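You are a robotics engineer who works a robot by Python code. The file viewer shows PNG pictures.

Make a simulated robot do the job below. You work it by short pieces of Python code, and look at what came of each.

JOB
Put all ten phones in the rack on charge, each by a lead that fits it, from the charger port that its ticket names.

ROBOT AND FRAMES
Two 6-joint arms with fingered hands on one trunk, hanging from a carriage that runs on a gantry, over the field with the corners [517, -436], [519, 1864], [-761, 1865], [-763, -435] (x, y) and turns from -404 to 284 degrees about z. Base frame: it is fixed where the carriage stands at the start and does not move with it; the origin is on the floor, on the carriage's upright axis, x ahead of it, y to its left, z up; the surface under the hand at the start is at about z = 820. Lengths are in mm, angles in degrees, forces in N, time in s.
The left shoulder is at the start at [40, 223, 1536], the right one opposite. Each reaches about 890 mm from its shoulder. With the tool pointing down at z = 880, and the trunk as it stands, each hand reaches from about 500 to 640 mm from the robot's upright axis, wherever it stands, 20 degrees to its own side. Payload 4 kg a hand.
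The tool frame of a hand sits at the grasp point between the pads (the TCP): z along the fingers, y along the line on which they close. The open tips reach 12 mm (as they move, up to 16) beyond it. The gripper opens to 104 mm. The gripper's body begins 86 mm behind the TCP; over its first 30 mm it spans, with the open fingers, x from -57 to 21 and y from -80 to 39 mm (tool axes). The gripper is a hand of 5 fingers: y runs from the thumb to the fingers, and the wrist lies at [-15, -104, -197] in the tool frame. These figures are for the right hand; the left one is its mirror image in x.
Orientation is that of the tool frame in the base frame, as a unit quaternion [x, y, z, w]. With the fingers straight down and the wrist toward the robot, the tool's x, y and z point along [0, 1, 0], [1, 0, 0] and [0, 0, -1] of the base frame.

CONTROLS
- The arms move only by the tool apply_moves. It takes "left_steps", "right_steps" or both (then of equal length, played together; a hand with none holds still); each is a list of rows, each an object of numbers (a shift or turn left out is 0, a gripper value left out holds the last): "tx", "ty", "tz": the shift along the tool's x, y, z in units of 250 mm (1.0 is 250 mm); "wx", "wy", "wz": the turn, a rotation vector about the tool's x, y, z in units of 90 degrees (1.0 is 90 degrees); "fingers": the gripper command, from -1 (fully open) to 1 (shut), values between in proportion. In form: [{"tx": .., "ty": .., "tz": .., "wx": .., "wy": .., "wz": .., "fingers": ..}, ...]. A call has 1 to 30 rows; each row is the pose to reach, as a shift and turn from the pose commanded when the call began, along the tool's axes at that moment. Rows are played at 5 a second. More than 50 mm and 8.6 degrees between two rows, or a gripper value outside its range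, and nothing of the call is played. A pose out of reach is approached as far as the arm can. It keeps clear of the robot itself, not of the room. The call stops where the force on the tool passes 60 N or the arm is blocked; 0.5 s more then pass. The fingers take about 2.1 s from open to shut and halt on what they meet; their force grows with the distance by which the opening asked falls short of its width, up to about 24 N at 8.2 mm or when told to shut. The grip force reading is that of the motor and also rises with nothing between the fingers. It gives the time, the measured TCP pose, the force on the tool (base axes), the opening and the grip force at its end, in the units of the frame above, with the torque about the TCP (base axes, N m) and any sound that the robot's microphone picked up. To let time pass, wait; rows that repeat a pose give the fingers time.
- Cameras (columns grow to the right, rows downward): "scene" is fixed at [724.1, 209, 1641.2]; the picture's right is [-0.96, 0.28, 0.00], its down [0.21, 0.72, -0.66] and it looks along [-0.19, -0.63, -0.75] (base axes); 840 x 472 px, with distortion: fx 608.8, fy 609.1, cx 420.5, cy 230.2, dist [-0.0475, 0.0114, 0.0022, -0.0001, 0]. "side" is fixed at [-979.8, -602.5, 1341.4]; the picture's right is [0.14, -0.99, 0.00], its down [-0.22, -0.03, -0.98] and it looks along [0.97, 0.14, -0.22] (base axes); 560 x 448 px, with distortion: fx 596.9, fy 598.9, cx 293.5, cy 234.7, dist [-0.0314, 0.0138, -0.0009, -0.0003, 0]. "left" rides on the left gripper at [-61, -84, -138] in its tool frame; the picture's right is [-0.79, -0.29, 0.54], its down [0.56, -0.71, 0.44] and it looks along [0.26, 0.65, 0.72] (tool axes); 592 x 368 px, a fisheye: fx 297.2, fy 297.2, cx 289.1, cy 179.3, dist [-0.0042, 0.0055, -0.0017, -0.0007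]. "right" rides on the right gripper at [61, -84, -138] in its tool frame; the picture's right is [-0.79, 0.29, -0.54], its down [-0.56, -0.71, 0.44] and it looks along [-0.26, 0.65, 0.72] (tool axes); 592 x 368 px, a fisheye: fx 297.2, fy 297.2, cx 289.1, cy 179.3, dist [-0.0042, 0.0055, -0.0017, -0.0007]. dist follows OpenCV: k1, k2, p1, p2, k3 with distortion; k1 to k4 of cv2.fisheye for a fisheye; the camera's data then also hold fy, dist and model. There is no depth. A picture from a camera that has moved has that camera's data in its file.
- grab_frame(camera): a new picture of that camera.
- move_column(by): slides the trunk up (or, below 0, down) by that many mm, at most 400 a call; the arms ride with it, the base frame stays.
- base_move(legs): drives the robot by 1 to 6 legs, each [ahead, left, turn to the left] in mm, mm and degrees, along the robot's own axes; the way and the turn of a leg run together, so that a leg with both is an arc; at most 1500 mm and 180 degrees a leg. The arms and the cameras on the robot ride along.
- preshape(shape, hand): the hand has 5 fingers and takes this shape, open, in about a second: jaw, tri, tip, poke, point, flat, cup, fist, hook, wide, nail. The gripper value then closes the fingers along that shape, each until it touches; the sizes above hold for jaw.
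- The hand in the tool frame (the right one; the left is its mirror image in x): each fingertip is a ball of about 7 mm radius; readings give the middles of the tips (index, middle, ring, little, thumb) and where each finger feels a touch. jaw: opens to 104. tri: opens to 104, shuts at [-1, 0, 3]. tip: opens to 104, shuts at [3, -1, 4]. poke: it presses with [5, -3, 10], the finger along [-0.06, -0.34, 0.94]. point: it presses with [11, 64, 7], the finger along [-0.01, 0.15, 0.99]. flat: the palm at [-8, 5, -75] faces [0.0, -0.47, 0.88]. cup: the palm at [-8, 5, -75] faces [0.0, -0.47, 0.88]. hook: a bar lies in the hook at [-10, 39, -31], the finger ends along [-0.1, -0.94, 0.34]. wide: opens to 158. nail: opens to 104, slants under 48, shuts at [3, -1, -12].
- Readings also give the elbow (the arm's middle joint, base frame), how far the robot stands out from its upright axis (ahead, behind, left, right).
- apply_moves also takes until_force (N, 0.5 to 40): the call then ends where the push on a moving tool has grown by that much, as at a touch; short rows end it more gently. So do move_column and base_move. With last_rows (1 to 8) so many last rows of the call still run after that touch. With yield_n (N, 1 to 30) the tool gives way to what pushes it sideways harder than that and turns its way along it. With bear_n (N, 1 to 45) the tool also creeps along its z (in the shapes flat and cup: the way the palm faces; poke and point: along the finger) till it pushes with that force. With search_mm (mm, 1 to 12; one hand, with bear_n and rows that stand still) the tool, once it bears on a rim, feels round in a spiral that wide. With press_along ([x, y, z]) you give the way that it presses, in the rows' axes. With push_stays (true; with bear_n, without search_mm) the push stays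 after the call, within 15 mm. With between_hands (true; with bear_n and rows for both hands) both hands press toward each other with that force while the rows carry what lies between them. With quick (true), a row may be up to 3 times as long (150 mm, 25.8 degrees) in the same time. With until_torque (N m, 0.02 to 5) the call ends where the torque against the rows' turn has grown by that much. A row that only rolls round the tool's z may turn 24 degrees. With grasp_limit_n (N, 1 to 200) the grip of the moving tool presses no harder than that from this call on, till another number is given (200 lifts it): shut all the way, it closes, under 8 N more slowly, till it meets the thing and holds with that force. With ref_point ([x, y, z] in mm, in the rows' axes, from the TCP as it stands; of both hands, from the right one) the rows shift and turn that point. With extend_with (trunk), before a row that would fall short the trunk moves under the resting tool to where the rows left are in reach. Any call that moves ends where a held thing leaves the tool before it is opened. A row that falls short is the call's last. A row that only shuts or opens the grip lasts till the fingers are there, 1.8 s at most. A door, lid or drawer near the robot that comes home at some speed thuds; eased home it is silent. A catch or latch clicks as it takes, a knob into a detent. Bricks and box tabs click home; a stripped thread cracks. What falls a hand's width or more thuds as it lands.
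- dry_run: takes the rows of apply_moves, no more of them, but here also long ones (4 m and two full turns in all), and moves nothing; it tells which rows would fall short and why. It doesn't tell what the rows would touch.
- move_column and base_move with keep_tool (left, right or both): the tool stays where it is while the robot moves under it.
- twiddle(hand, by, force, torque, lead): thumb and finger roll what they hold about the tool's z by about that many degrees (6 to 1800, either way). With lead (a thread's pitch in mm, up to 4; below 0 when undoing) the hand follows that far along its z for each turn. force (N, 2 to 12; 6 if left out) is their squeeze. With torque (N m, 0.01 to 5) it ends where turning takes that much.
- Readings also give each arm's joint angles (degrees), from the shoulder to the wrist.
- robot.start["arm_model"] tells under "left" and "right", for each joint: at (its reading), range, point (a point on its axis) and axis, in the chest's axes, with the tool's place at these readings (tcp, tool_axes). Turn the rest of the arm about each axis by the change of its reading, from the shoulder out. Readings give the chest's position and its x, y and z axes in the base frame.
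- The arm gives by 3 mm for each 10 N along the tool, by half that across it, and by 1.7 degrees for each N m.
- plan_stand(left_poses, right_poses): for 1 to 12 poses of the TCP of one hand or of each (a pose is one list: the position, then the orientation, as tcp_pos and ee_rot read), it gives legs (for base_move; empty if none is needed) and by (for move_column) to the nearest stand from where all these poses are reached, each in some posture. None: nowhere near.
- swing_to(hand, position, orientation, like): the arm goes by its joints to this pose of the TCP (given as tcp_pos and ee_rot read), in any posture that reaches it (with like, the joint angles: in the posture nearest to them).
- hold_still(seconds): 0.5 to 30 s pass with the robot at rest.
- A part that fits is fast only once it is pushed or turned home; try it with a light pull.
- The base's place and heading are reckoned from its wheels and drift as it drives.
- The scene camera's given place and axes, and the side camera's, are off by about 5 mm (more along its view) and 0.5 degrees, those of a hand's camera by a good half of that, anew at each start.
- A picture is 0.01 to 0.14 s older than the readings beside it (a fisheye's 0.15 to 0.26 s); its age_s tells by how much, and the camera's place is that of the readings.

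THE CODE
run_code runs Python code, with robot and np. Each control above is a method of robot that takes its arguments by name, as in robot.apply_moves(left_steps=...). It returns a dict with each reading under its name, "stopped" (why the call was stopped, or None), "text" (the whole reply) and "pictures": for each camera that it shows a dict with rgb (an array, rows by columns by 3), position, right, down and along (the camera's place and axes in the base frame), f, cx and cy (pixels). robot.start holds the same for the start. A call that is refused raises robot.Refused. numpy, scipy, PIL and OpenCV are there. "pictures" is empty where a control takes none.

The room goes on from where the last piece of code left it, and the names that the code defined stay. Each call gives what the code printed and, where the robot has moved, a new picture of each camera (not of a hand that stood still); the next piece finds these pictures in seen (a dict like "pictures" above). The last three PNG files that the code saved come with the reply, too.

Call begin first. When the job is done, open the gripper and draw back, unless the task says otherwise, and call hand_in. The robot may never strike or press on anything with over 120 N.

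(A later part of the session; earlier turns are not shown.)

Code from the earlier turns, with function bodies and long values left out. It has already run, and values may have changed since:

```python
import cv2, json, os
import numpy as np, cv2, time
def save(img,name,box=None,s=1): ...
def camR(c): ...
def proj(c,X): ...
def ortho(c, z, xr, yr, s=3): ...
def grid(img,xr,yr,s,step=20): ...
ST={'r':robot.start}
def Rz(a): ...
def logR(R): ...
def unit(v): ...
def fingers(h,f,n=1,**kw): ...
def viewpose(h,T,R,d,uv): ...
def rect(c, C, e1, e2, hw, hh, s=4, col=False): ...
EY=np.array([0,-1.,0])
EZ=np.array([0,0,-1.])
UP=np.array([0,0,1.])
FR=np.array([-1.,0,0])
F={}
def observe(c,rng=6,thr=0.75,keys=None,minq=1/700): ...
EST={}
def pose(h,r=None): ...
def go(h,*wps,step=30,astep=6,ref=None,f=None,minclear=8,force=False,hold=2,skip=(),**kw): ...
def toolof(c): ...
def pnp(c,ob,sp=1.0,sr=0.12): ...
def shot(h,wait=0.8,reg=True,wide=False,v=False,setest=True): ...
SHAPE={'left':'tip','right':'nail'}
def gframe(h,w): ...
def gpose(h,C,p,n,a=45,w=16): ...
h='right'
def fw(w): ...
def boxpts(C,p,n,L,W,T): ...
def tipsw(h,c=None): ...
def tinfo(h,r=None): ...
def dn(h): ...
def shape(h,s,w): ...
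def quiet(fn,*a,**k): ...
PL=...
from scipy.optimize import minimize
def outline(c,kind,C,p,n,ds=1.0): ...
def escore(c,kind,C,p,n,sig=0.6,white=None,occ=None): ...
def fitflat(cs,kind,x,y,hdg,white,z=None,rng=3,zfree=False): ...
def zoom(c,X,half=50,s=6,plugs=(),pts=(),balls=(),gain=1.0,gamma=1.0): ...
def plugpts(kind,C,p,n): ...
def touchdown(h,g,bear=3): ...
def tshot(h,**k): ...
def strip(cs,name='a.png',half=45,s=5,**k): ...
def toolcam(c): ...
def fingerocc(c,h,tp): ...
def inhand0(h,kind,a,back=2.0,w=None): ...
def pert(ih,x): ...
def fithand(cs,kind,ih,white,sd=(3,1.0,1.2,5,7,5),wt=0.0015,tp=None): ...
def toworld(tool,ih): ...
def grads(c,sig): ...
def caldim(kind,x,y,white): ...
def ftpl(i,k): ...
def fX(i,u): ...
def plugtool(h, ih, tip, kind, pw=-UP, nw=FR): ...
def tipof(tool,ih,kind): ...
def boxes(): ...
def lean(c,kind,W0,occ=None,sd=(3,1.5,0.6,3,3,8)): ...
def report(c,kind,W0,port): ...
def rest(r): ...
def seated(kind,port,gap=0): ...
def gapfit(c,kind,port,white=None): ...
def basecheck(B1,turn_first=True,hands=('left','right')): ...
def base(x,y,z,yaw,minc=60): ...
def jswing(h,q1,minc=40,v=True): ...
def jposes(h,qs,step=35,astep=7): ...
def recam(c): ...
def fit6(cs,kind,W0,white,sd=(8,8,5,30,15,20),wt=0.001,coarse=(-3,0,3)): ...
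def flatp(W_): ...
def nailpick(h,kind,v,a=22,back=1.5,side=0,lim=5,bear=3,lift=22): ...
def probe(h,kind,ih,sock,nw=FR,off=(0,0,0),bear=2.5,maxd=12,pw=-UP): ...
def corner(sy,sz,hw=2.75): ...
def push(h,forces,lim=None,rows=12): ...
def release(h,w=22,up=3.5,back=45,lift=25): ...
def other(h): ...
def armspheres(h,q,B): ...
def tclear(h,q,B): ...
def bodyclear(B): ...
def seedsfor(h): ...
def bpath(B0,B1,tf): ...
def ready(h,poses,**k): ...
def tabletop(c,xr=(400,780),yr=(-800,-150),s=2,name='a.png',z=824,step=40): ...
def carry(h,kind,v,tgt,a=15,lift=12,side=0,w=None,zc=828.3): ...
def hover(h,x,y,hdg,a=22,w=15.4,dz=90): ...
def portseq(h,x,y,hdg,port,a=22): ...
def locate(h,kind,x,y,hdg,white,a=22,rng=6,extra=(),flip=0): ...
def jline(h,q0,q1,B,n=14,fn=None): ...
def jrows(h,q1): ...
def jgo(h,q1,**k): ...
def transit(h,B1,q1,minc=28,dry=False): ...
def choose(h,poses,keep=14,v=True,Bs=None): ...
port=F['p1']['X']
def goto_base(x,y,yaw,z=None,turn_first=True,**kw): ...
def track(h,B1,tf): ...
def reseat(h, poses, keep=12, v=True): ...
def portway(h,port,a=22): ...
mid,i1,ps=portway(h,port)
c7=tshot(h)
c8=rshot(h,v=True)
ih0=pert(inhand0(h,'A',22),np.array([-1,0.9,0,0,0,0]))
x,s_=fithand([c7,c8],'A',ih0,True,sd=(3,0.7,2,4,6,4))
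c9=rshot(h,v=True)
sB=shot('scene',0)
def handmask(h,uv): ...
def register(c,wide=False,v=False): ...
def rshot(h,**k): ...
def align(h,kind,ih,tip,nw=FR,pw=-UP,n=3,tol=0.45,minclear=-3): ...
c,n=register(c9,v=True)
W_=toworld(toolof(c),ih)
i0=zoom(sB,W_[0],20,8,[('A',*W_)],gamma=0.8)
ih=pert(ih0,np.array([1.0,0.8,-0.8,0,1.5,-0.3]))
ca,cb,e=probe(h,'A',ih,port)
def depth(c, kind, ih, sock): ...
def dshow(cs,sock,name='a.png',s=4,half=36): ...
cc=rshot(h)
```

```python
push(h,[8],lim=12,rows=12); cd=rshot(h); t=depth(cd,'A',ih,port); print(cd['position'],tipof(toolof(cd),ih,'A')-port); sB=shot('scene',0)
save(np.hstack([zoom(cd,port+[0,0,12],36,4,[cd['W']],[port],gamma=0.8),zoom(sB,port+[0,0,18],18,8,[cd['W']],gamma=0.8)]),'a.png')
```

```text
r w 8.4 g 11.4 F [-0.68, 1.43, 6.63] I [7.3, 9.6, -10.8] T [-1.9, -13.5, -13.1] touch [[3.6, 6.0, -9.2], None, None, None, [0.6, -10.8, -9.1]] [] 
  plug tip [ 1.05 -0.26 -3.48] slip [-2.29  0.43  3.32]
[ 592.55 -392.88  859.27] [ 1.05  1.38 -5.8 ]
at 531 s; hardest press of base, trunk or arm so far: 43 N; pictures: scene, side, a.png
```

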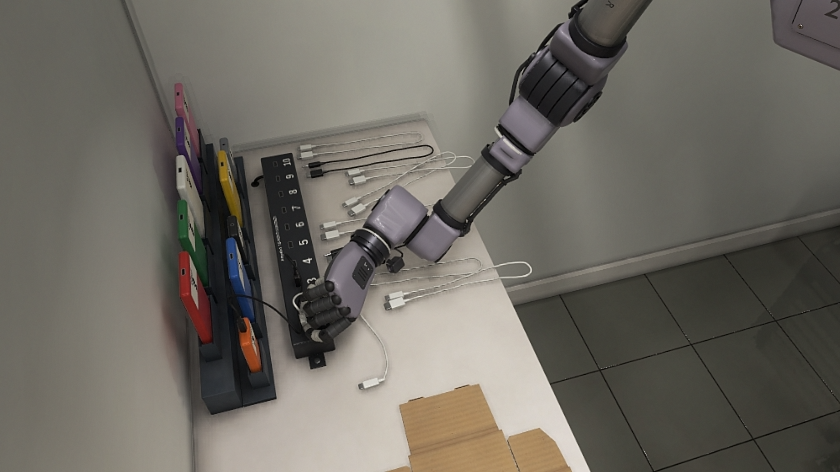

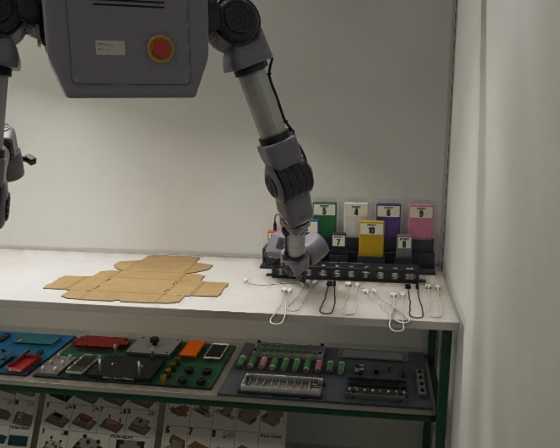

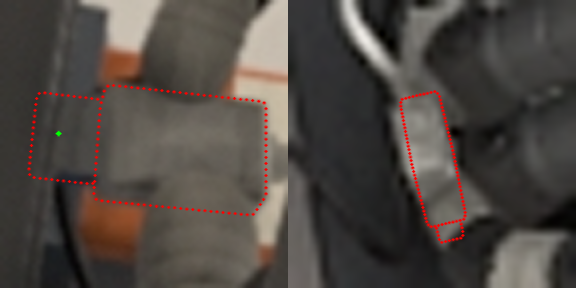

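```python
def regrip(h,kind,sock,gap,a=40,lim=18,nw=FR,up=2.0,hz=14.5):
    W=PL[kind]['W']; c=rshot(h); p,R=pose(h); go(h,(p+[0,0,up],R),step=1,minclear=-12); fingers(h,fw(W+6),2)
    g=gpose(h,sock+[0,0,gap+hz]-0.6*np.cross(-UP,nw)*(1 if h=='right' else -1),-UP,nw,a,W); c=rshot(h); o=gframe(h,W)[0]
    go(h,g,step=3,astep=4,ref=o,minclear=-12); c=rshot(h); go(h,g,minclear=-12); c0=rshot(h); print(' before close',np.mean(c0['tips'],0)-sock,c0['n'])
    fingers(h,1.0,4,grasp_limit_n=lim); c1=rshot(h); tinfo(h); return c0,c1
c0,c1=regrip(h,'A',port,5.5)
ok=push(h,[10,16]); c2=rshot(h); print(np.mean(c2['tips'],0)-port)
for c in (c0,c1,c2): c['W']=seated('A',port,0)
dshow([c0,c1,c2],port)
```

```text
before close [-0.61 -0.82 20.86] 5
r w 10.9 g 18.2 F [-0.61, 1.79, 0.93] I [7.6, 10.6, -12.0] T [-0.7, -13.3, -13.0] touch [[2.9, 7.3, -7.5], None, None, None, [2.9, -9.2, -9.9]] [] 
r w 11.0 g 18.0 F [-0.34, 1.61, 6.62] I [7.6, 10.6, -12.0] T [-2.3, -11.6, -14.3] touch [[5.9, 7.3, -11.2], None, None, None, [-0.4, -7.2, -13.9]] [] 
r w 12.1 g 17.7 F [-1.76, 2.77, 12.83] I [7.2, 11.3, -12.6] T [-3.6, -10.8, -16.4] touch [[6.0, 6.6, -12.5], None, None, None, [-2.6, -6.7, -16.0]] [] 
[ 1.18  2.49 11.49]
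at 548 s; hardest press of base, trunk or arm so far: 43 N; pictures: scene, right, side, a.png
```

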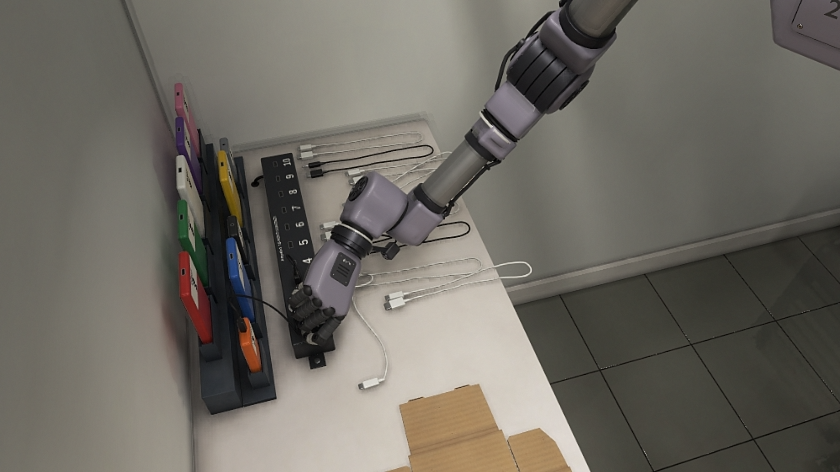

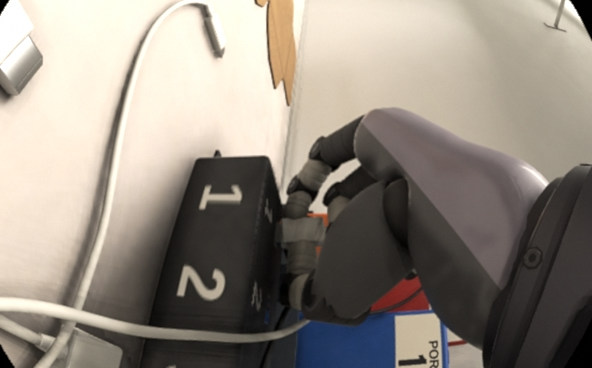

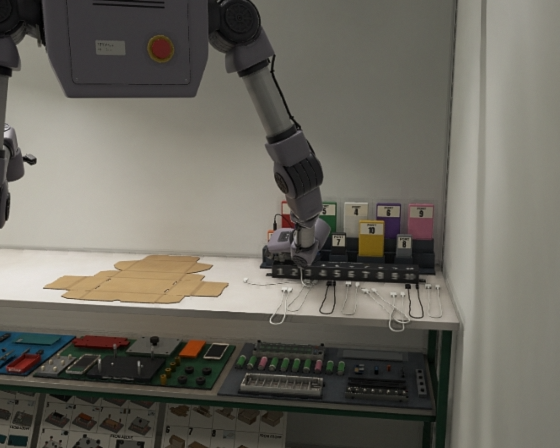

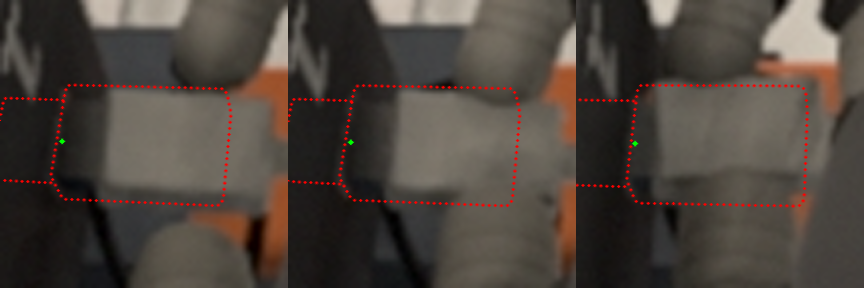

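```python
def tippush(h,kind,sock,gap,nw=FR,a=45,forces=(11,16,19),hz=15.5,change=True,lim=200):
    W=PL[kind]['W']; sx=1 if h=='right' else -1; side=np.cross(-UP,nw)*sx   # toward the index finger
    if change:
        g=gpose(h,sock+[0,0,gap+hz],-UP,nw,a,W); go(h,(g[0]+nw*70+[0,0,55],g[1]),minclear=-8); shape(h,'tip',W+11)
    else: fingers(h,fw(W+11),2)
    g=gpose(h,sock+[0,0,gap+hz]-1.5*side,-UP,nw,a,W); zt=g[1][:,2]
    if change: go(h,(g[0]-zt*60,g[1])); c=rshot(h)
    go(h,(g[0]-zt*16,g[1]),step=12,minclear=-3); c=rshot(h); go(h,g,step=5,minclear=-3); c=rshot(h); go(h,g,minclear=-3)
    fingers(h,1.0,4,grasp_limit_n=lim); c0=rshot(h); tinfo(h); cs=[c0]; ok=False
    for fN in forces:
        d=np.mean(cs[-1]['tips'],0)-sock; print('  tips',d,'n',cs[-1]['n']); d[2]=0; d=np.clip(d+0.2*side,-2.5,2.5)
        go(h,(pose(h)[0]-d,None),minclear=-6,hold=1)
        ok=push(h,[fN]); cs.append(rshot(h))
        if ok: break
    print('  tips',np.mean(cs[-1]['tips'],0)-sock,'snap',ok)
    for c in cs: c['W']=seated(kind,sock,0)
    return ok,cs
release(h,w=22,up=6,back=40,lift=30); c=rshot(h); g_=gapfit(c,'A',port,True); print('gap',g_)
ok,cs=tippush(h,'A',port,g_); dshow(cs,port)
```

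```text
r w 23.1 g 0.0 F [-1.95, -0.29, 1.63] I [6.7, 16.7, -11.6] T [0.4, -18.4, -12.7] touch [None, [-13.2, 7.5, -24.0], None, None, None] [] 
off target by 7.3 0.5 []
r w 22.2 g 0.0 F [-0.33, -0.29, 0.41] I [6.7, 16.7, -11.6] T [0.4, -18.4, -12.7] touch None [] 
gap 3.0
r w 8.4 g 24.1 F [-1.37, 1.43, -0.12] I [6.8, 15.4, 3.7] T [-1.5, -7.9, 2.9] touch [[6.1, 11.2, 4.7], None, None, None, [-1.5, -3.2, 3.0]] [] 
  tips [ 0.14  3.33 18.87] n 5
r w 8.4 g 24.4 F [-3.53, 3.39, 8.69] I [6.8, 15.4, 3.7] T [-4.6, -5.6, 2.6] touch [[6.4, 11.4, 4.6], None, None, None, [-3.9, -2.5, 2.0]] [] 
  tips [ 1.08  2.51 16.39] n 3
r w 8.3 g 24.2 F [-3.53, 4.6, 13.84] I [7.0, 16.0, 5.6] T [-6.0, -3.7, 0.7] touch [[6.3, 13.4, 4.0], None, None, None, [-4.9, -0.7, 0.7]] [] 
  tips [ 1.23  2.26 13.49] n 3
r w 8.3 g 23.2 F [-3.21, 5.54, 18.03] I [7.5, 17.8, 5.2] T [-7.0, -3.3, -0.3] touch [[6.0, 13.8, 4.5], None, None, None, [-6.9, 1.6, 0.6]] [] 
  tips [ 1.1   1.66 12.42] snap False
at 579 s; hardest press of base, trunk or arm so far: 43 N; pictures: scene, right, side, a.png
```

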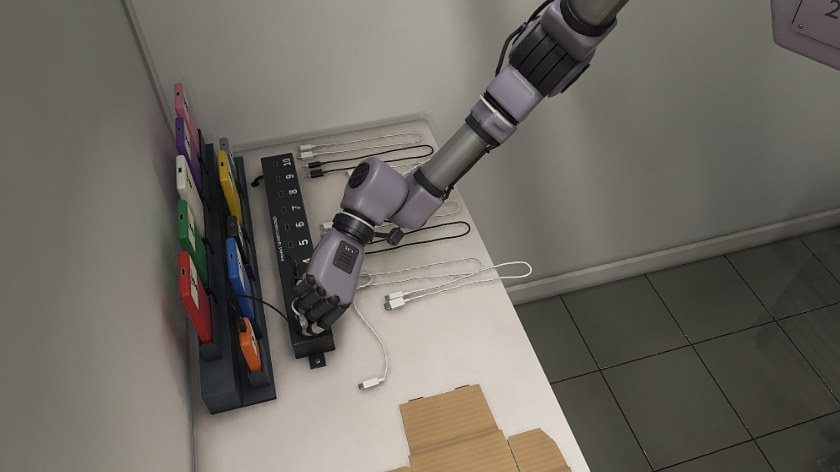

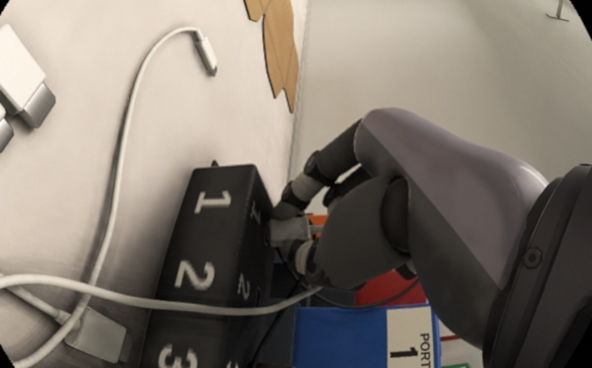

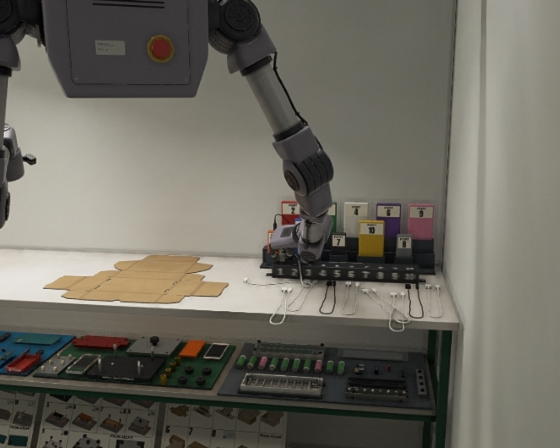

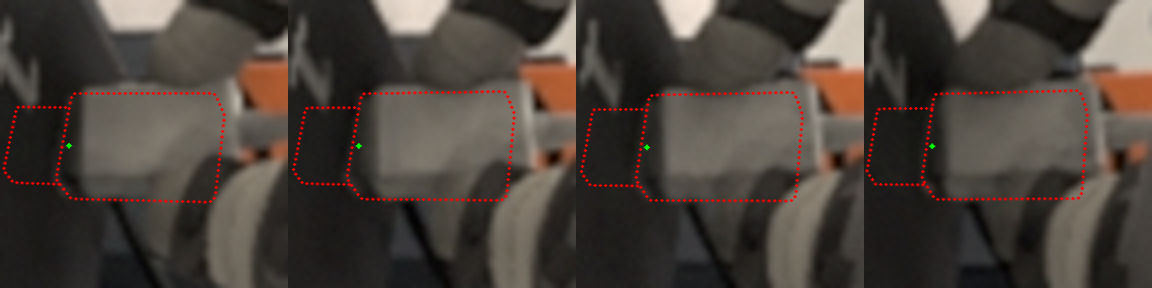

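```python
release(h,w=26,up=8,back=45,lift=40); c1=rshot(h)
Rv=gpose(h,(0,0,0),-UP,Rz(25)@FR,70,15.4)[1]
try:
    go(h,(np.array([690,-330,990.]),None)); v_=viewpose(h,port+[0,0,10],Rv,200,(190,215)); print(v_[0]); go(h,v_)
except RuntimeError as e: print(e)
c2=rshot(h); sB=shot('scene',0)
save(np.hstack([zoom(c1,port+[0,0,10],40,6,gamma=0.55),zoom(c2,port+[0,0,10],40,6,gamma=0.55),zoom(sB,port+[0,0,10],24,10,gamma=0.55)]),'a.png')
```

```text
r w 26.8 g 0.1 F [0.13, 1.21, -0.58] I [7.2, 19.9, 3.4] T [-0.1, -21.3, 2.8] touch None [] 
off target by 10.0 1.3 []
r w 26.3 g 0.1 F [-0.07, -0.28, 0.25] I [6.4, 19.1, 3.0] T [-0.1, -21.3, 2.8] touch None [] 
[ 775.74 -320.42  929.  ]
at 590 s; hardest press of base, trunk or arm so far: 43 N; pictures: scene, right, side, a.png
```

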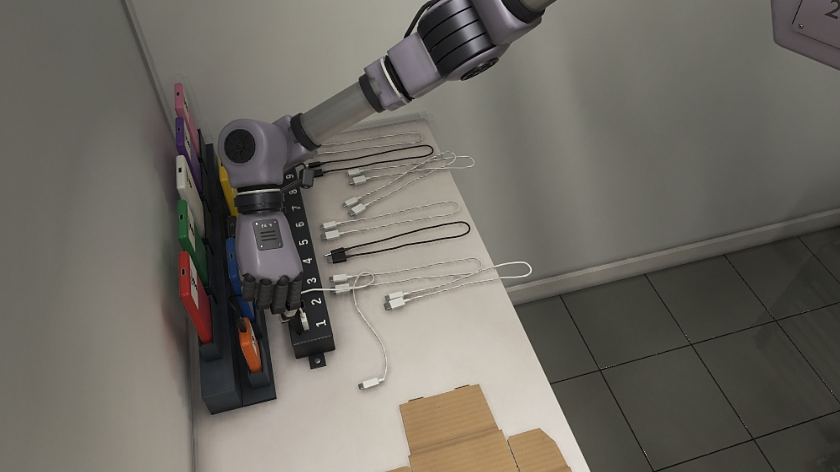

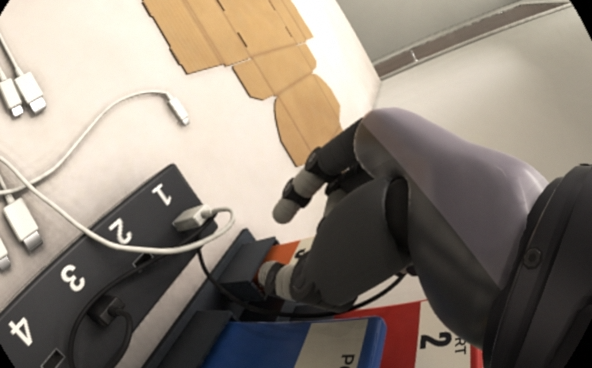

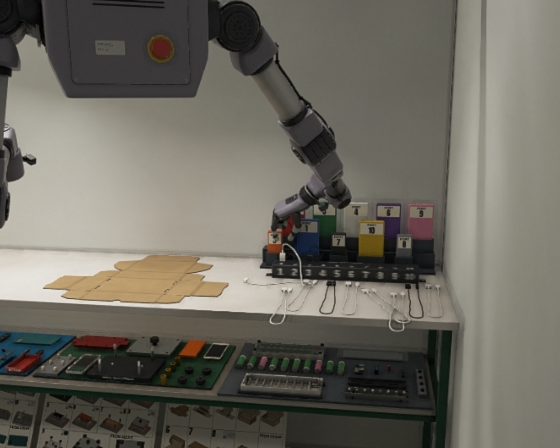

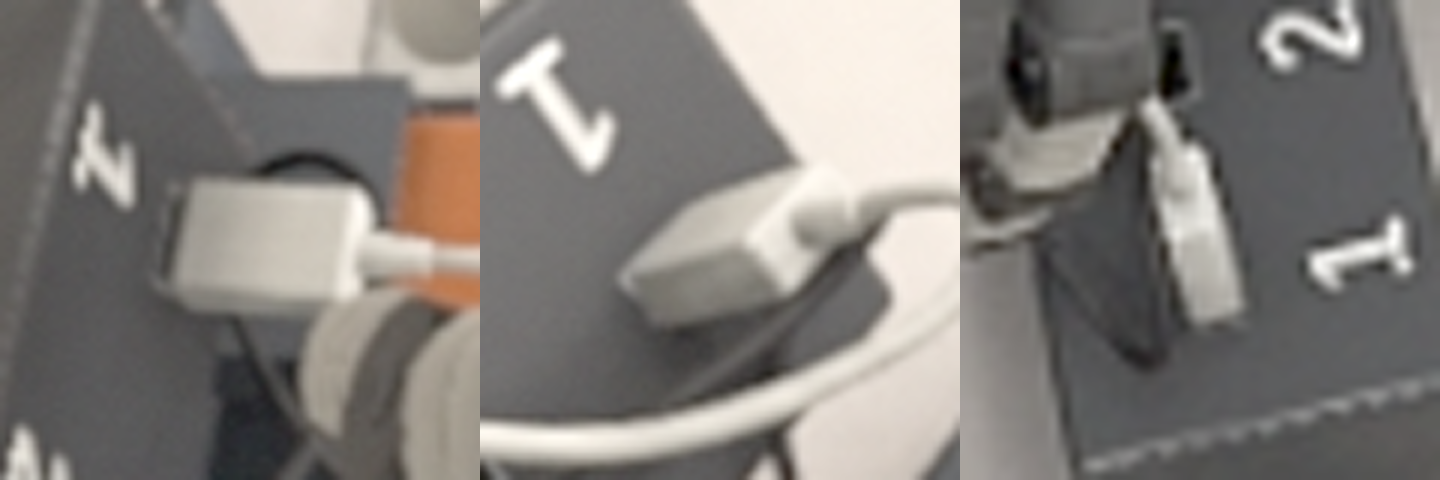

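```python
HEARD=[]
def upd(r):
    if 'left_tcp_pos' in r: ST['r']=r
    for l in r.get('text','').split('\n'):
        if 'heard' in l: print('>>',l,'t',r.get('time_s')); HEARD.append((r.get('time_s'),l))
    return r
go(h,(np.array([720,-330,985.]),None),step=15); go(h,(np.array([680,-330,960.]),gpose(h,(0,0,0),-UP,FR,45,15.4)[1])); c3=rshot(h); sB=shot('scene',0)
Wf=fit6([c1,c2,c3,sB],'A',seated('A',port,2)[1:],True,sd=(5,2,2,6,8,8),coarse=(-1.5,0,1.5)); print(Wf[0]-port,Wf[1],Wf[2],'tip',Wf[0]+Wf[1]*20.7-port)
save(np.hstack([zoom(c,port+[0,0,12],hf,s,[('A',*Wf)],[port],gamma=0.7) for c,hf,s in ((c1,30,6),(c2,30,6),(c3,30,6),(sB,18,10))]),'a.png')
print([l for l in open('printed.txt').read().split('\n') if 'heard' in l][-3:], os.listdir('.'))
```

```text
fit A C [ 741.3  -323.28  875.88] hdg -155.4 pitch -84.3 roll 2.6 score 0.351
[ 0.47 -0.16 14.35] [-0.09 -0.04 -1.  ] [-0.99  0.05  0.09] tip [-1.4  -1.01 -6.25]
[] ['now.json', '.link', 'lib9.py', 'lib3.py', '.new', 'map.pkl', 'lib12.py', 'a.png', 'lib4.py', '.mark', 'lib8.py', 'c.png', 'lib11.py', '.shown', 'lib10.py', 'lib6.py', 'lib.py', 'lib2.py', 'printed.txt', 'lib5.py', 'lib7.py', 'pics', 'b.png']
at 594 s; hardest press of base, trunk or arm so far: 43 N; pictures: scene, right, side, a.png
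```

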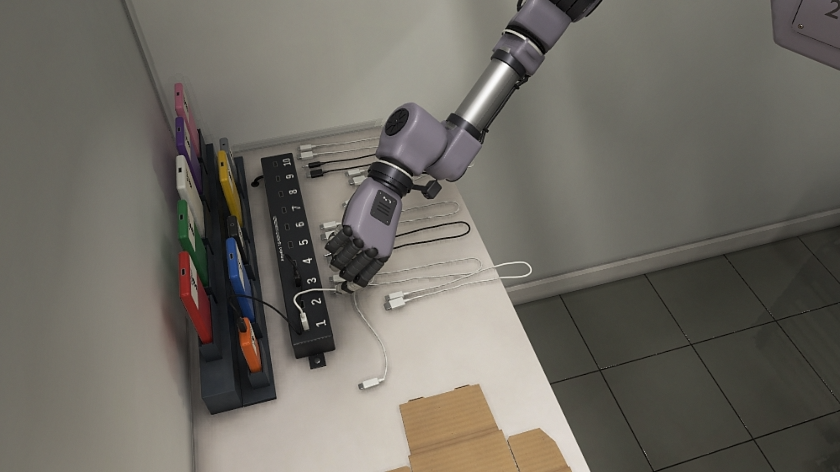

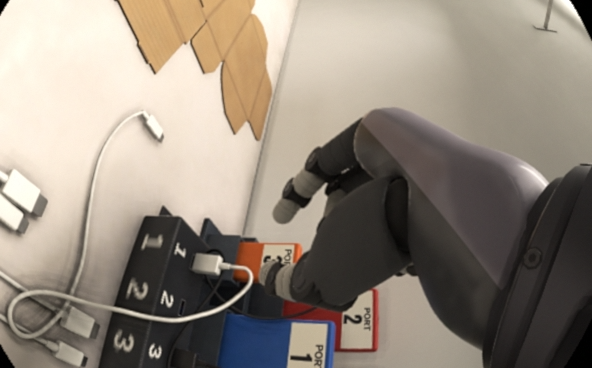

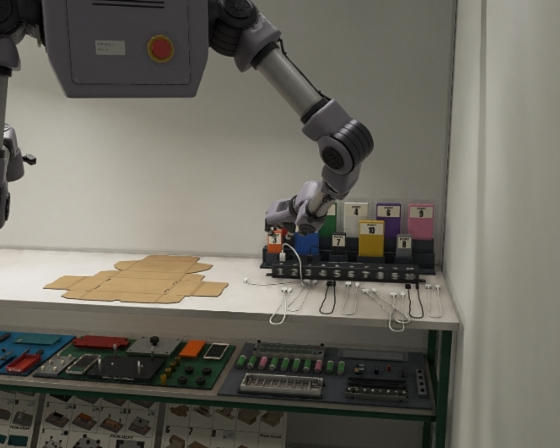

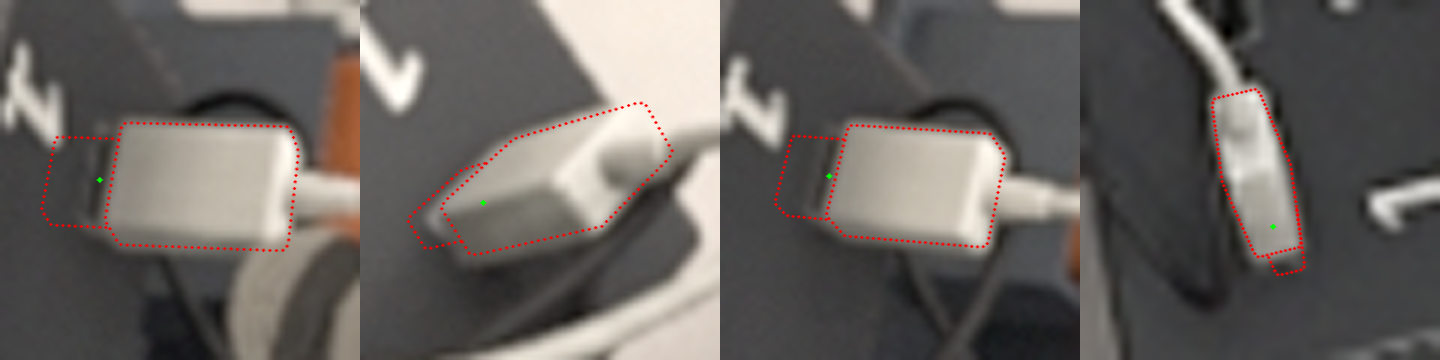

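```python
def meanF(h):
    r=ST['r']; return np.array(r.get(h+'_mean force',r[h+'_contact_force']),float)
def pushnull(h,forces,k=0.55,rows=8,**kw):
    n0=len(HEARD)
    for fN in forces:
        upd(robot.hold_still(seconds=0.6)); Fm=meanF(h); d=np.clip(k*Fm,-1.8,1.8); d[2]=0; R=pose(h)[1]; t=R.T@d/250
        if len(HEARD)>n0: break
        print('  F',Fm,'-> push',fN)
        upd(robot.apply_moves(**{h+'_steps':[dict(tx=float(t[0]),ty=float(t[1]),tz=float(t[2]))]*rows},bear_n=fN,press_along=dn(h),**kw)); EST[h]=None
        if len(HEARD)>n0: break
    upd(robot.hold_still(seconds=0.6)); tinfo(h); return len(HEARD)>n0
def tippush(h,kind,sock,gap,nw=FR,a=45,forces=(4,9,13,16,16,19,19),hz=16,change=True,lim=200,off=(0,0,0)):
    W=PL[kind]['W']; sx=1 if h=='right' else -1; side=np.cross(-UP,nw)*sx   # toward the index finger
    if change:
        g=gpose(h,sock+[0,0,gap+hz],-UP,nw,a,W); go(h,(g[0]+nw*70+[0,0,55],g[1]),minclear=-8); shape(h,'tip',W+11)
    else: fingers(h,fw(W+11),2)
    g=gpose(h,sock+[0,0,gap+hz]+np.array(off),-UP,nw,a,W); zt=g[1][:,2]
    go(h,(g[0]-zt*60,g[1])); c=rshot(h)
    go(h,(g[0]-zt*16,g[1]),step=12,minclear=-3); c=rshot(h); go(h,g,step=5,minclear=-3); c=rshot(h); go(h,g,minclear=-3)
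    fingers(h,1.0,4,grasp_limit_n=lim); c0=rshot(h); tinfo(h); print('  tips',np.mean(c0['tips'],0)-sock,c0['n'])
    ok=pushnull(h,forces); c1=rshot(h); print('  tips',np.mean(c1['tips'],0)-sock,'snap',ok)
    for c in (c0,c1): c['W']=seated(kind,sock,0)
    return ok,[c0,c1]
ok,cs=tippush(h,'A',port,2.8,change=False,off=(0.8,0.3,0)); dshow(cs,port)
```

```text
r w 7.3 g 23.7 F [-1.23, 2.02, 0.01] I [6.3, 11.2, 4.8] T [-1.8, -10.7, 1.5] touch [[5.1, 8.6, 4.1], None, None, None, [-0.5, -6.5, 2.2]] [] 
  tips [ 0.95  2.05 19.02] 5
  F [-1.04  2.71 -0.09] -> push 4
  F [-0.21  1.45  2.52] -> push 9
  F [-2.77 -0.05  8.81] -> push 13
  F [-2.05  0.68 12.29] -> push 16
  F [-1.33 -1.19 15.25] -> push 16
  F [-1.25 -0.5  16.19] -> push 19
  F [-0.7  -1.42 18.68] -> push 19
r w 6.9 g 24.1 F [-1.15, 0.19, 20.39] I [5.5, 11.5, 3.9] T [-9.2, -9.8, 1.2] touch [[5.7, 7.6, 4.1], None, None, None, [-7.8, -4.7, 2.0]] [] 
  tips [ 2.03  2.65 12.87] snap False
at 623 s; hardest press of base, trunk or arm so far: 43 N; pictures: scene, right, side, a.png
```

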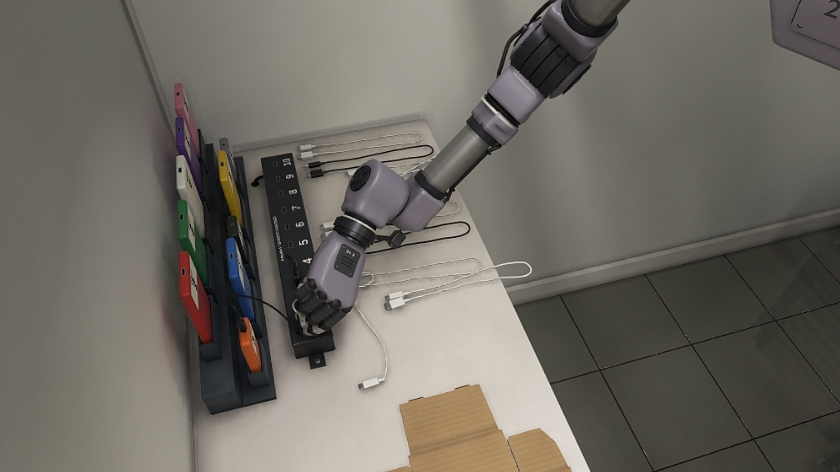

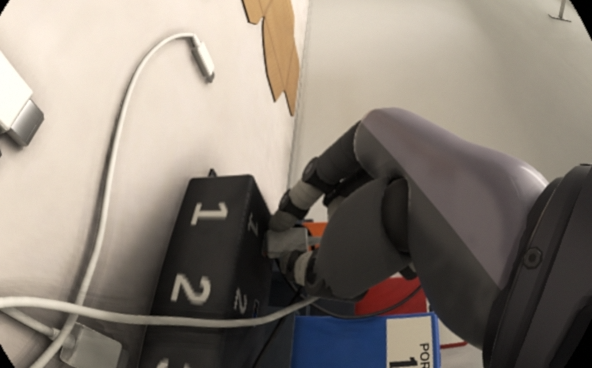

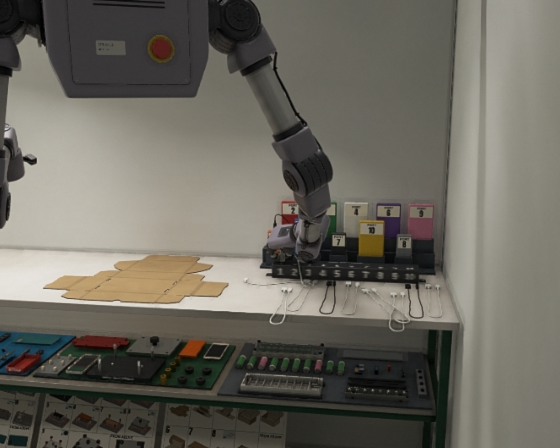

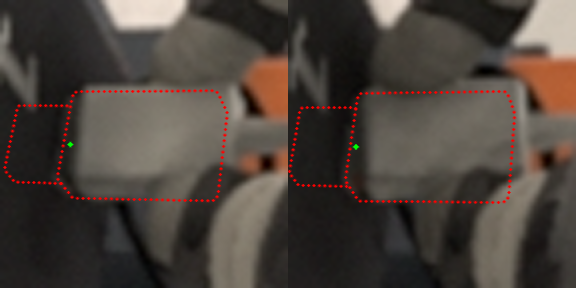

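```python
def toppush(h,kind,sock,gap,nw=FR,a=55,forces=(5,10,14,17,20),lim=8,off=(0,0,0)):
    # the tips close round the cord just above the plug and bear on its rear shoulders
    W=PL[kind]['W']; top=gap+PL[kind]['L']; o=gframe(h,5)[0]
    g=gpose(h,sock+[0,0,top+9.5]+np.array(off),-UP,nw,a,5)
    go(h,g,step=5,astep=4,ref=o,minclear=-6); c=rshot(h); go(h,g,minclear=-6)
    fingers(h,1.0,4,grasp_limit_n=lim); c0=rshot(h); tinfo(h); print('  tips',np.mean(c0['tips'],0)-sock,c0['n'])
    ok=pushnull(h,forces); c1=rshot(h); print('  tips',np.mean(c1['tips'],0)-sock,'snap',ok)
    for c in (c0,c1): c['W']=seated(kind,sock,0)
    return ok,[c0,c1]
c=rshot(h); p,R=pose(h); go(h,(p+[0,0,7],R),step=1.5,minclear=-12); fingers(h,fw(24),2); c=rshot(h); print('gap',gapfit(c,'A',port,True))
ok,cs=toppush(h,'A',port,2.5,off=(0.8,-0.5,0)); c['W']=seated('A',port,0); dshow([c]+cs,port,half=42)
```

```text
gap 2.25
r w 0.0 g 7.5 F [-0.69, 1.18, 0.65] I [6.4, 3.5, 3.6] T [-1.6, -7.6, 2.9] touch [[3.3, -0.7, 5.2], None, None, None, [2.1, -4.0, 5.7]] [] 
  tips [-0.79 -1.52 35.39] 5
  F [-0.52  0.79  0.66] -> push 5
  F [-1.06  0.21  4.59] -> push 10
>> heard: snap t 638.7
r w 0.0 g 7.9 F [-0.15, 1.13, 9.44] I [6.4, 3.2, 4.9] T [-3.2, -7.3, 3.2] touch [[4.9, 0.3, 6.3], None, None, None, [-0.7, -2.9, 4.0]] [] 
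  tips [ 2.45 -0.24 31.87] snap True
at 640 s; hardest press of base, trunk or arm so far: 43 N; pictures: scene, right, side, a.png
```

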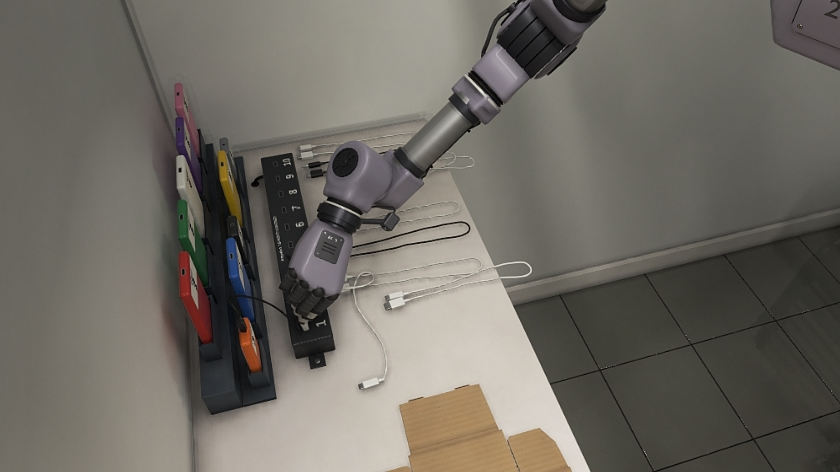

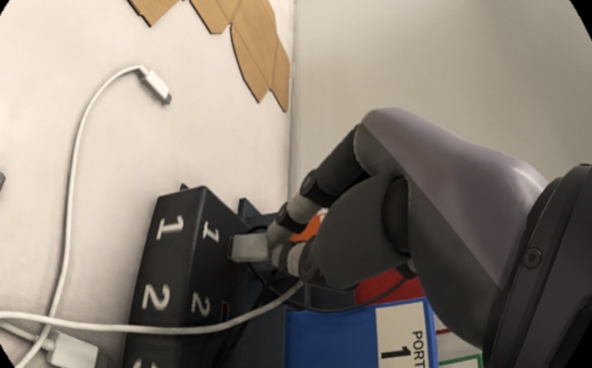

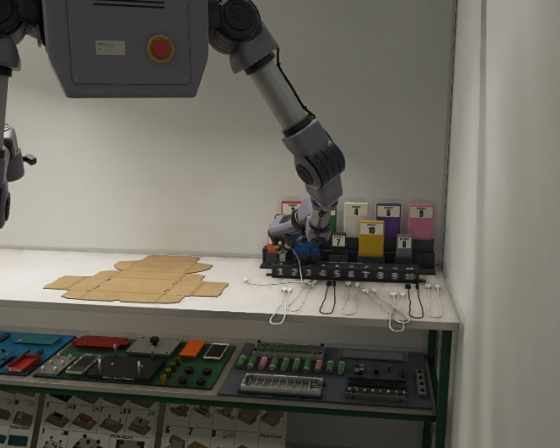

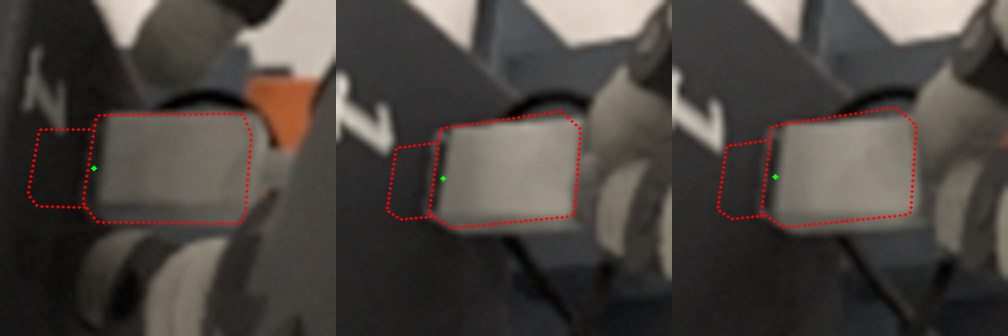

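```python
pushnull(h,[13]); release(h,w=24,up=4,back=50,lift=40); c=rshot(h); print('gap',gapfit(c,'A',port,True)); c['W']=seated('A',port,0)
go(h,(np.array([650,-340,990.]),None)); shape(h,'nail',19); c2=rshot(h); sB=shot('scene',0)
im=grid(ortho(sB,823,(540,800),(-460,-160),2.2),(540,800),(-460,-160),2.2,40)
z_=zoom(c,port+[0,0,12],36,4,[c['W']],[port],gamma=0.8); save(np.hstack([im,np.vstack([z_,np.zeros((im.shape[0]-288,288,3),np.uint8)])]),'a.png')
```

```text
F [-0.16  1.33  9.78] -> push 13
r w 0.0 g 7.4 F [-0.05, 1.6, 12.86] I [6.4, 3.2, 4.9] T [-3.2, -7.3, 3.2] touch [[5.0, 0.8, 6.8], None, None, None, [-1.2, -2.5, 4.1]] [] 
r w 24.0 g 0.1 F [-0.39, -0.06, 0.23] I [7.2, 18.2, 4.1] T [-0.8, -19.9, 2.7] touch None [] 
r w 23.9 g 0.1 F [0.18, 0.12, 0.18] I [7.2, 18.2, 4.1] T [-0.8, -19.9, 2.7] touch None [] 
gap 2.0
at 655 s; hardest press of base, trunk or arm so far: 43 N; pictures: scene, right, side, a.png
```

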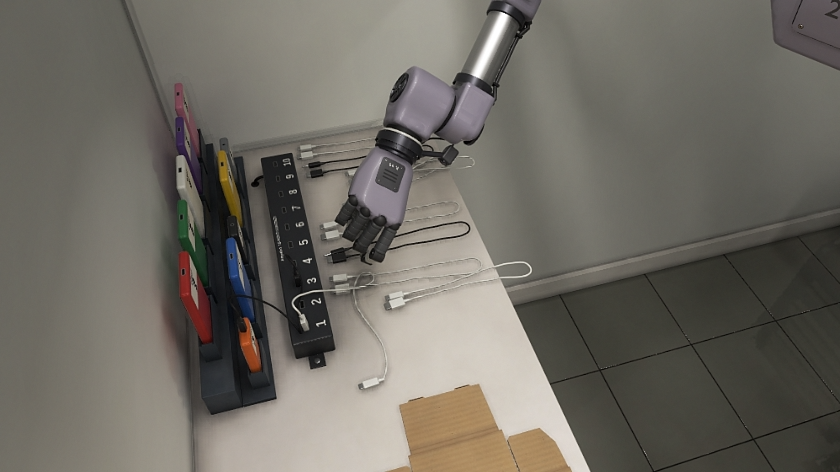

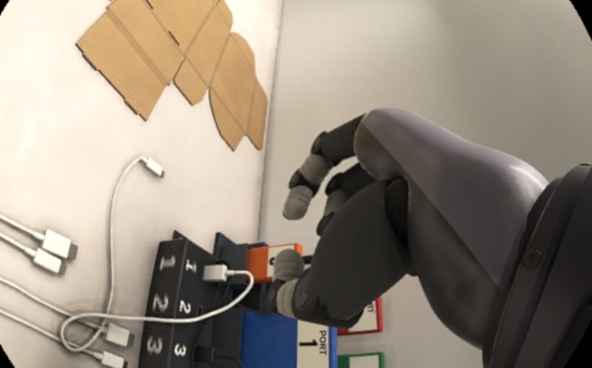

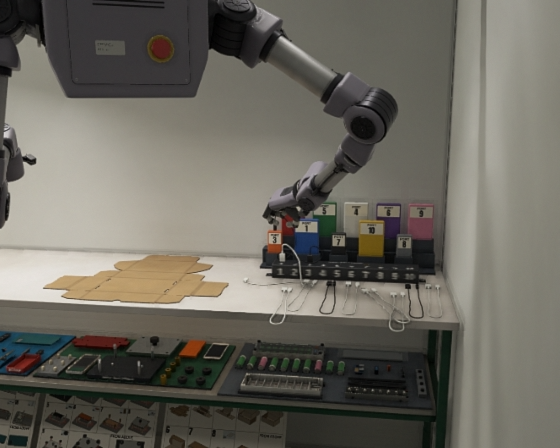

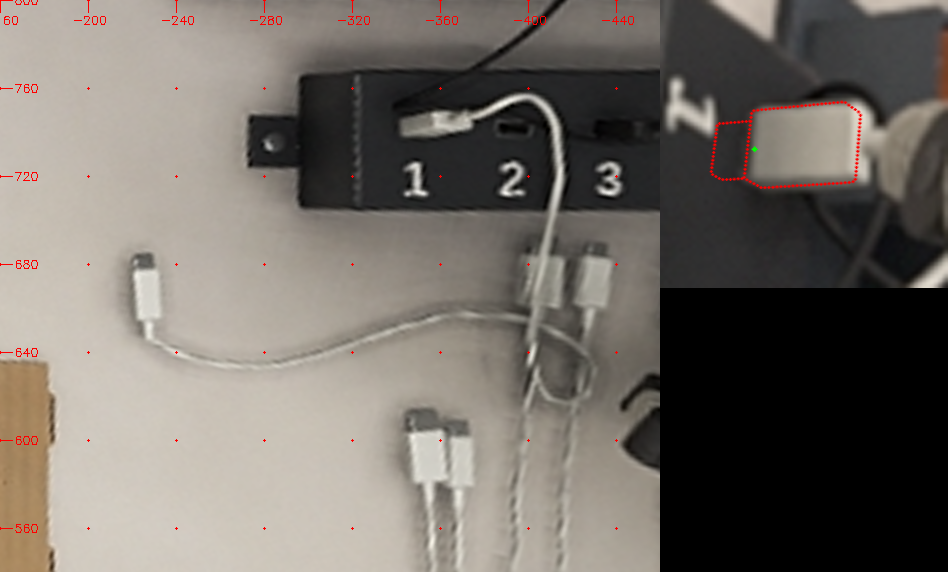

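```python
Rl=gpose(h,(0,0,0),-UP,FR,25,15.4)[1]
v_=viewpose(h,port+[0,-30,10],Rl,165,(175,200)); print(v_[0]); 
p,R=pose(h); go(h,(np.array([660,-330,960.]),Rl)); c=rshot(h); print(c['position'])
go(h,(np.array([700,-365,925.]),Rl)); c3=rshot(h,v=True); print(c3['position'])
im=[]
for pp in ('p1','p3'):
    X=F[pp]['X']; t=rect(c3,X+[-3.6,0,12],EY,EZ,14,19,10,True); t=np.clip(255*(t/255.)**0.6,0,255).astype(np.uint8)
    for z in (0,23): v=int((19+12-z)*10); cv2.line(t,(0,v),(25,v),(255,0,0),1); cv2.line(t,(255,v),(280,v),(255,0,0),1)
    im.append(t)
save(np.hstack(im),'a.png')
```

```text
[ 759.02 -355.71  935.69]
[ 502.18 -402.9   943.99]
reg n 11 rms 0.19 shift [0.19 1.6  0.29] [-0.08 -0.23 -0.01]
[ 541.89 -440.67  912.41]
at 659 s; hardest press of base, trunk or arm so far: 43 N; pictures: scene, right, side, a.png
```

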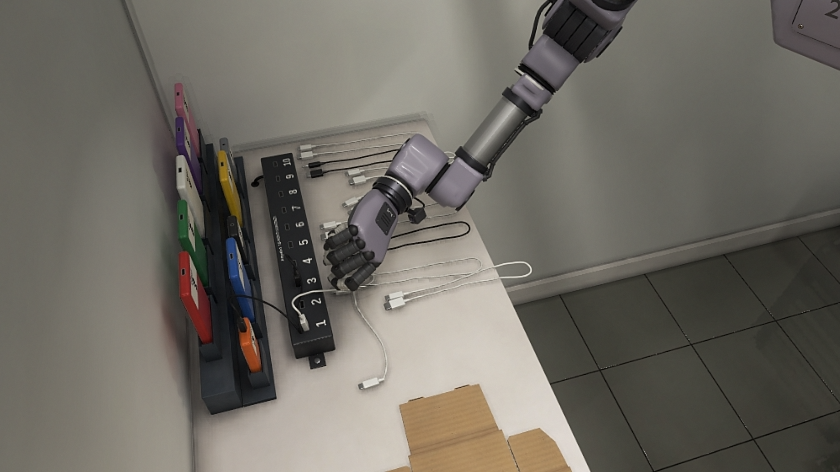

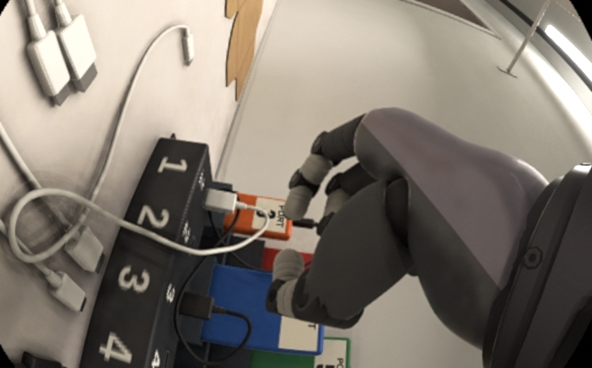

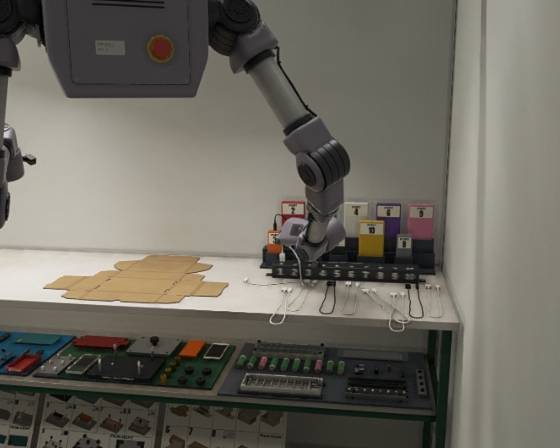

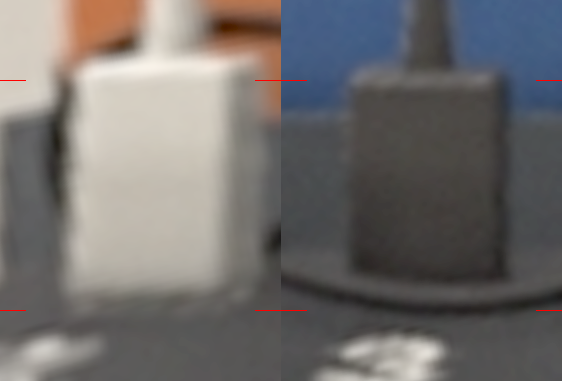

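```python
def rootpush(h,kind,sock,gap,nw=FR,a=55,forces=(5,10,14,18),lim=8,off=(0,0,0),through=True,w=20):
    top=gap+PL[kind]['L']; g=gpose(h,sock+[0,0,top+9.5]+np.array(off),-UP,nw,a,5); zt=unit(-nw+[0,0,-0.6])
    if SHAPE[h]!='tip':
        go(h,(g[0]+nw*75+[0,0,50],g[1]),minclear=-8); shape(h,'tip',w)
    else: fingers(h,fw(w),2)
    go(h,(g[0]-zt*50,g[1]),minclear=-3); c=rshot(h); go(h,(g[0]-zt*14,g[1]),step=12,minclear=-3); c=rshot(h)
    go(h,g,step=5,minclear=-6); c=rshot(h); go(h,g,minclear=-6)
    fingers(h,1.0,4,grasp_limit_n=lim); c0=rshot(h); tinfo(h); print('  tips',np.mean(c0['tips'],0)-sock,c0['n'])
    ok=pushnull(h,forces)
    if ok and through: pushnull(h,[forces[-1]])
    c1=rshot(h); print('  tips',np.mean(c1['tips'],0)-sock,'snap',ok)
    for c in (c0,c1): c['W']=seated(kind,sock,0)
    return ok,[c0,c1]
def face(c,sock,kind='A'):
    t=rect(c,sock+[-PL[kind]['T']/2,0,12],EY,EZ,14,19,8,True); t=np.clip(255*(t/255.)**0.6,0,255).astype(np.uint8)
    for z in (0,23): v=int((19+12-z)*8); cv2.line(t,(0,v),(20,v),(255,0,0),1); cv2.line(t,(204,v),(224,v),(255,0,0),1)
    return t
ok,cs=rootpush(h,'A',port,1.5,forces=(6,12,16,19),off=(1.0,0,0))
release(h,w=24,up=6,back=50,lift=40); go(h,(np.array([700,-365,925.]),Rl)); shape(h,'nail',19); c4=rshot(h)
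save(np.hstack([face(c3,port),face(cs[1],port),face(c4,port),face(c4,F['p3']['X'])]),'a.png')
```

```text
r w 0.1 g 0.0 F [1.06, 0.07, 0.77] I [5.8, 3.1, 4.2] T [-0.6, -8.1, 2.0] touch None [] 
  tips [11.52 -0.48 22.05] 6
  F [ 1.01 -0.31  0.84] -> push 6
  F [0.45 0.17 1.51] -> push 12
  F [ 3.44 -0.39  7.5 ] -> push 16
  F [-1.15  0.04 17.23] -> push 19
r w 0.1 g 8.0 F [-0.22, -0.49, 18.92] I [4.9, -0.2, 2.8] T [-3.9, -3.2, 3.8] touch [[11.6, 3.1, -19.9], None, None, None, [5.0, -9.9, -22.4]] [] 
  tips [19.    0.89  9.42] snap False
r w 25.0 g 0.1 F [0.39, 0.18, 2.07] I [6.8, 12.4, 0.6] T [0.8, -10.0, 2.1] touch None [] 
>> heard: pop t 690.6
r w 27.3 g 0.0 F [0.17, -0.25, 0.3] I [7.2, 20.6, 4.0] T [-0.7, -22.6, 2.3] touch None ['heard: pop']
at 697 s; hardest press of base, trunk or arm so far: 43 N; pictures: scene, right, side, a.png
```

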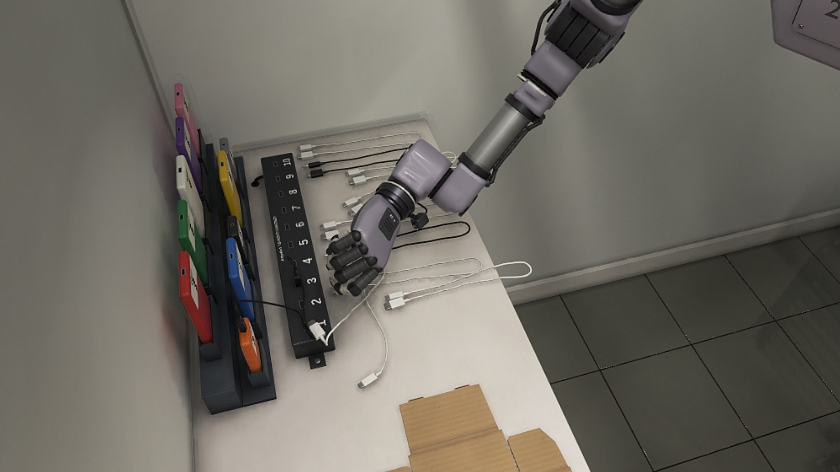

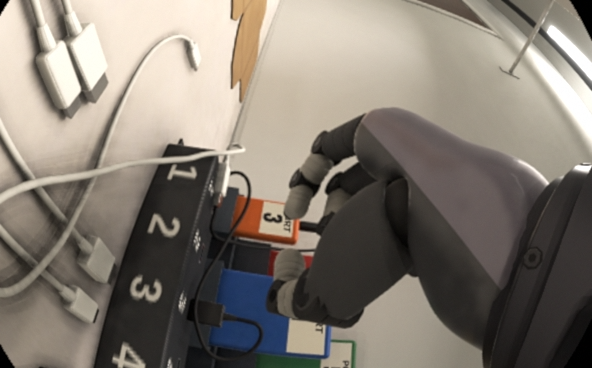

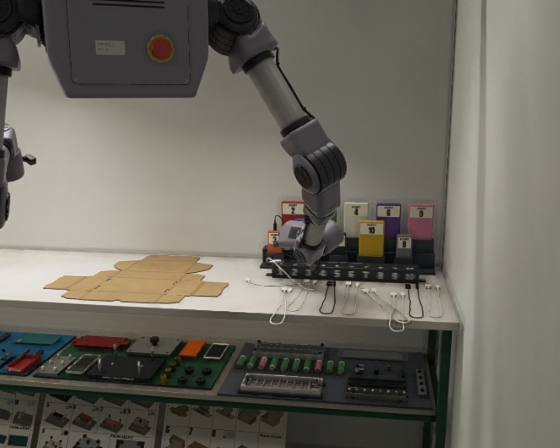

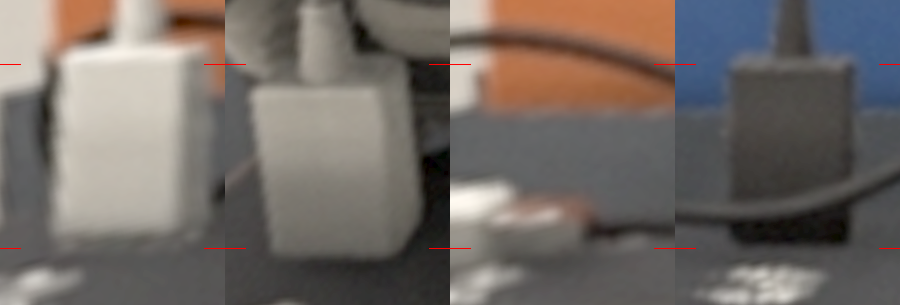

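```python
go(h,(np.array([660,-350,975.]),gpose(h,(0,0,0),-UP,FR,55,15.4)[1])); c1=rshot(h); sB=shot('scene',0)
xr=(600,800);yr=(-440,-200)
save(np.hstack([grid(ortho(c,865,xr,yr,2.6),xr,yr,2.6,20) for c in (sB,c1)]),'a.png')
```

```text
at 699 s; hardest press of base, trunk or arm so far: 43 N; pictures: scene, right, side, a.png
```

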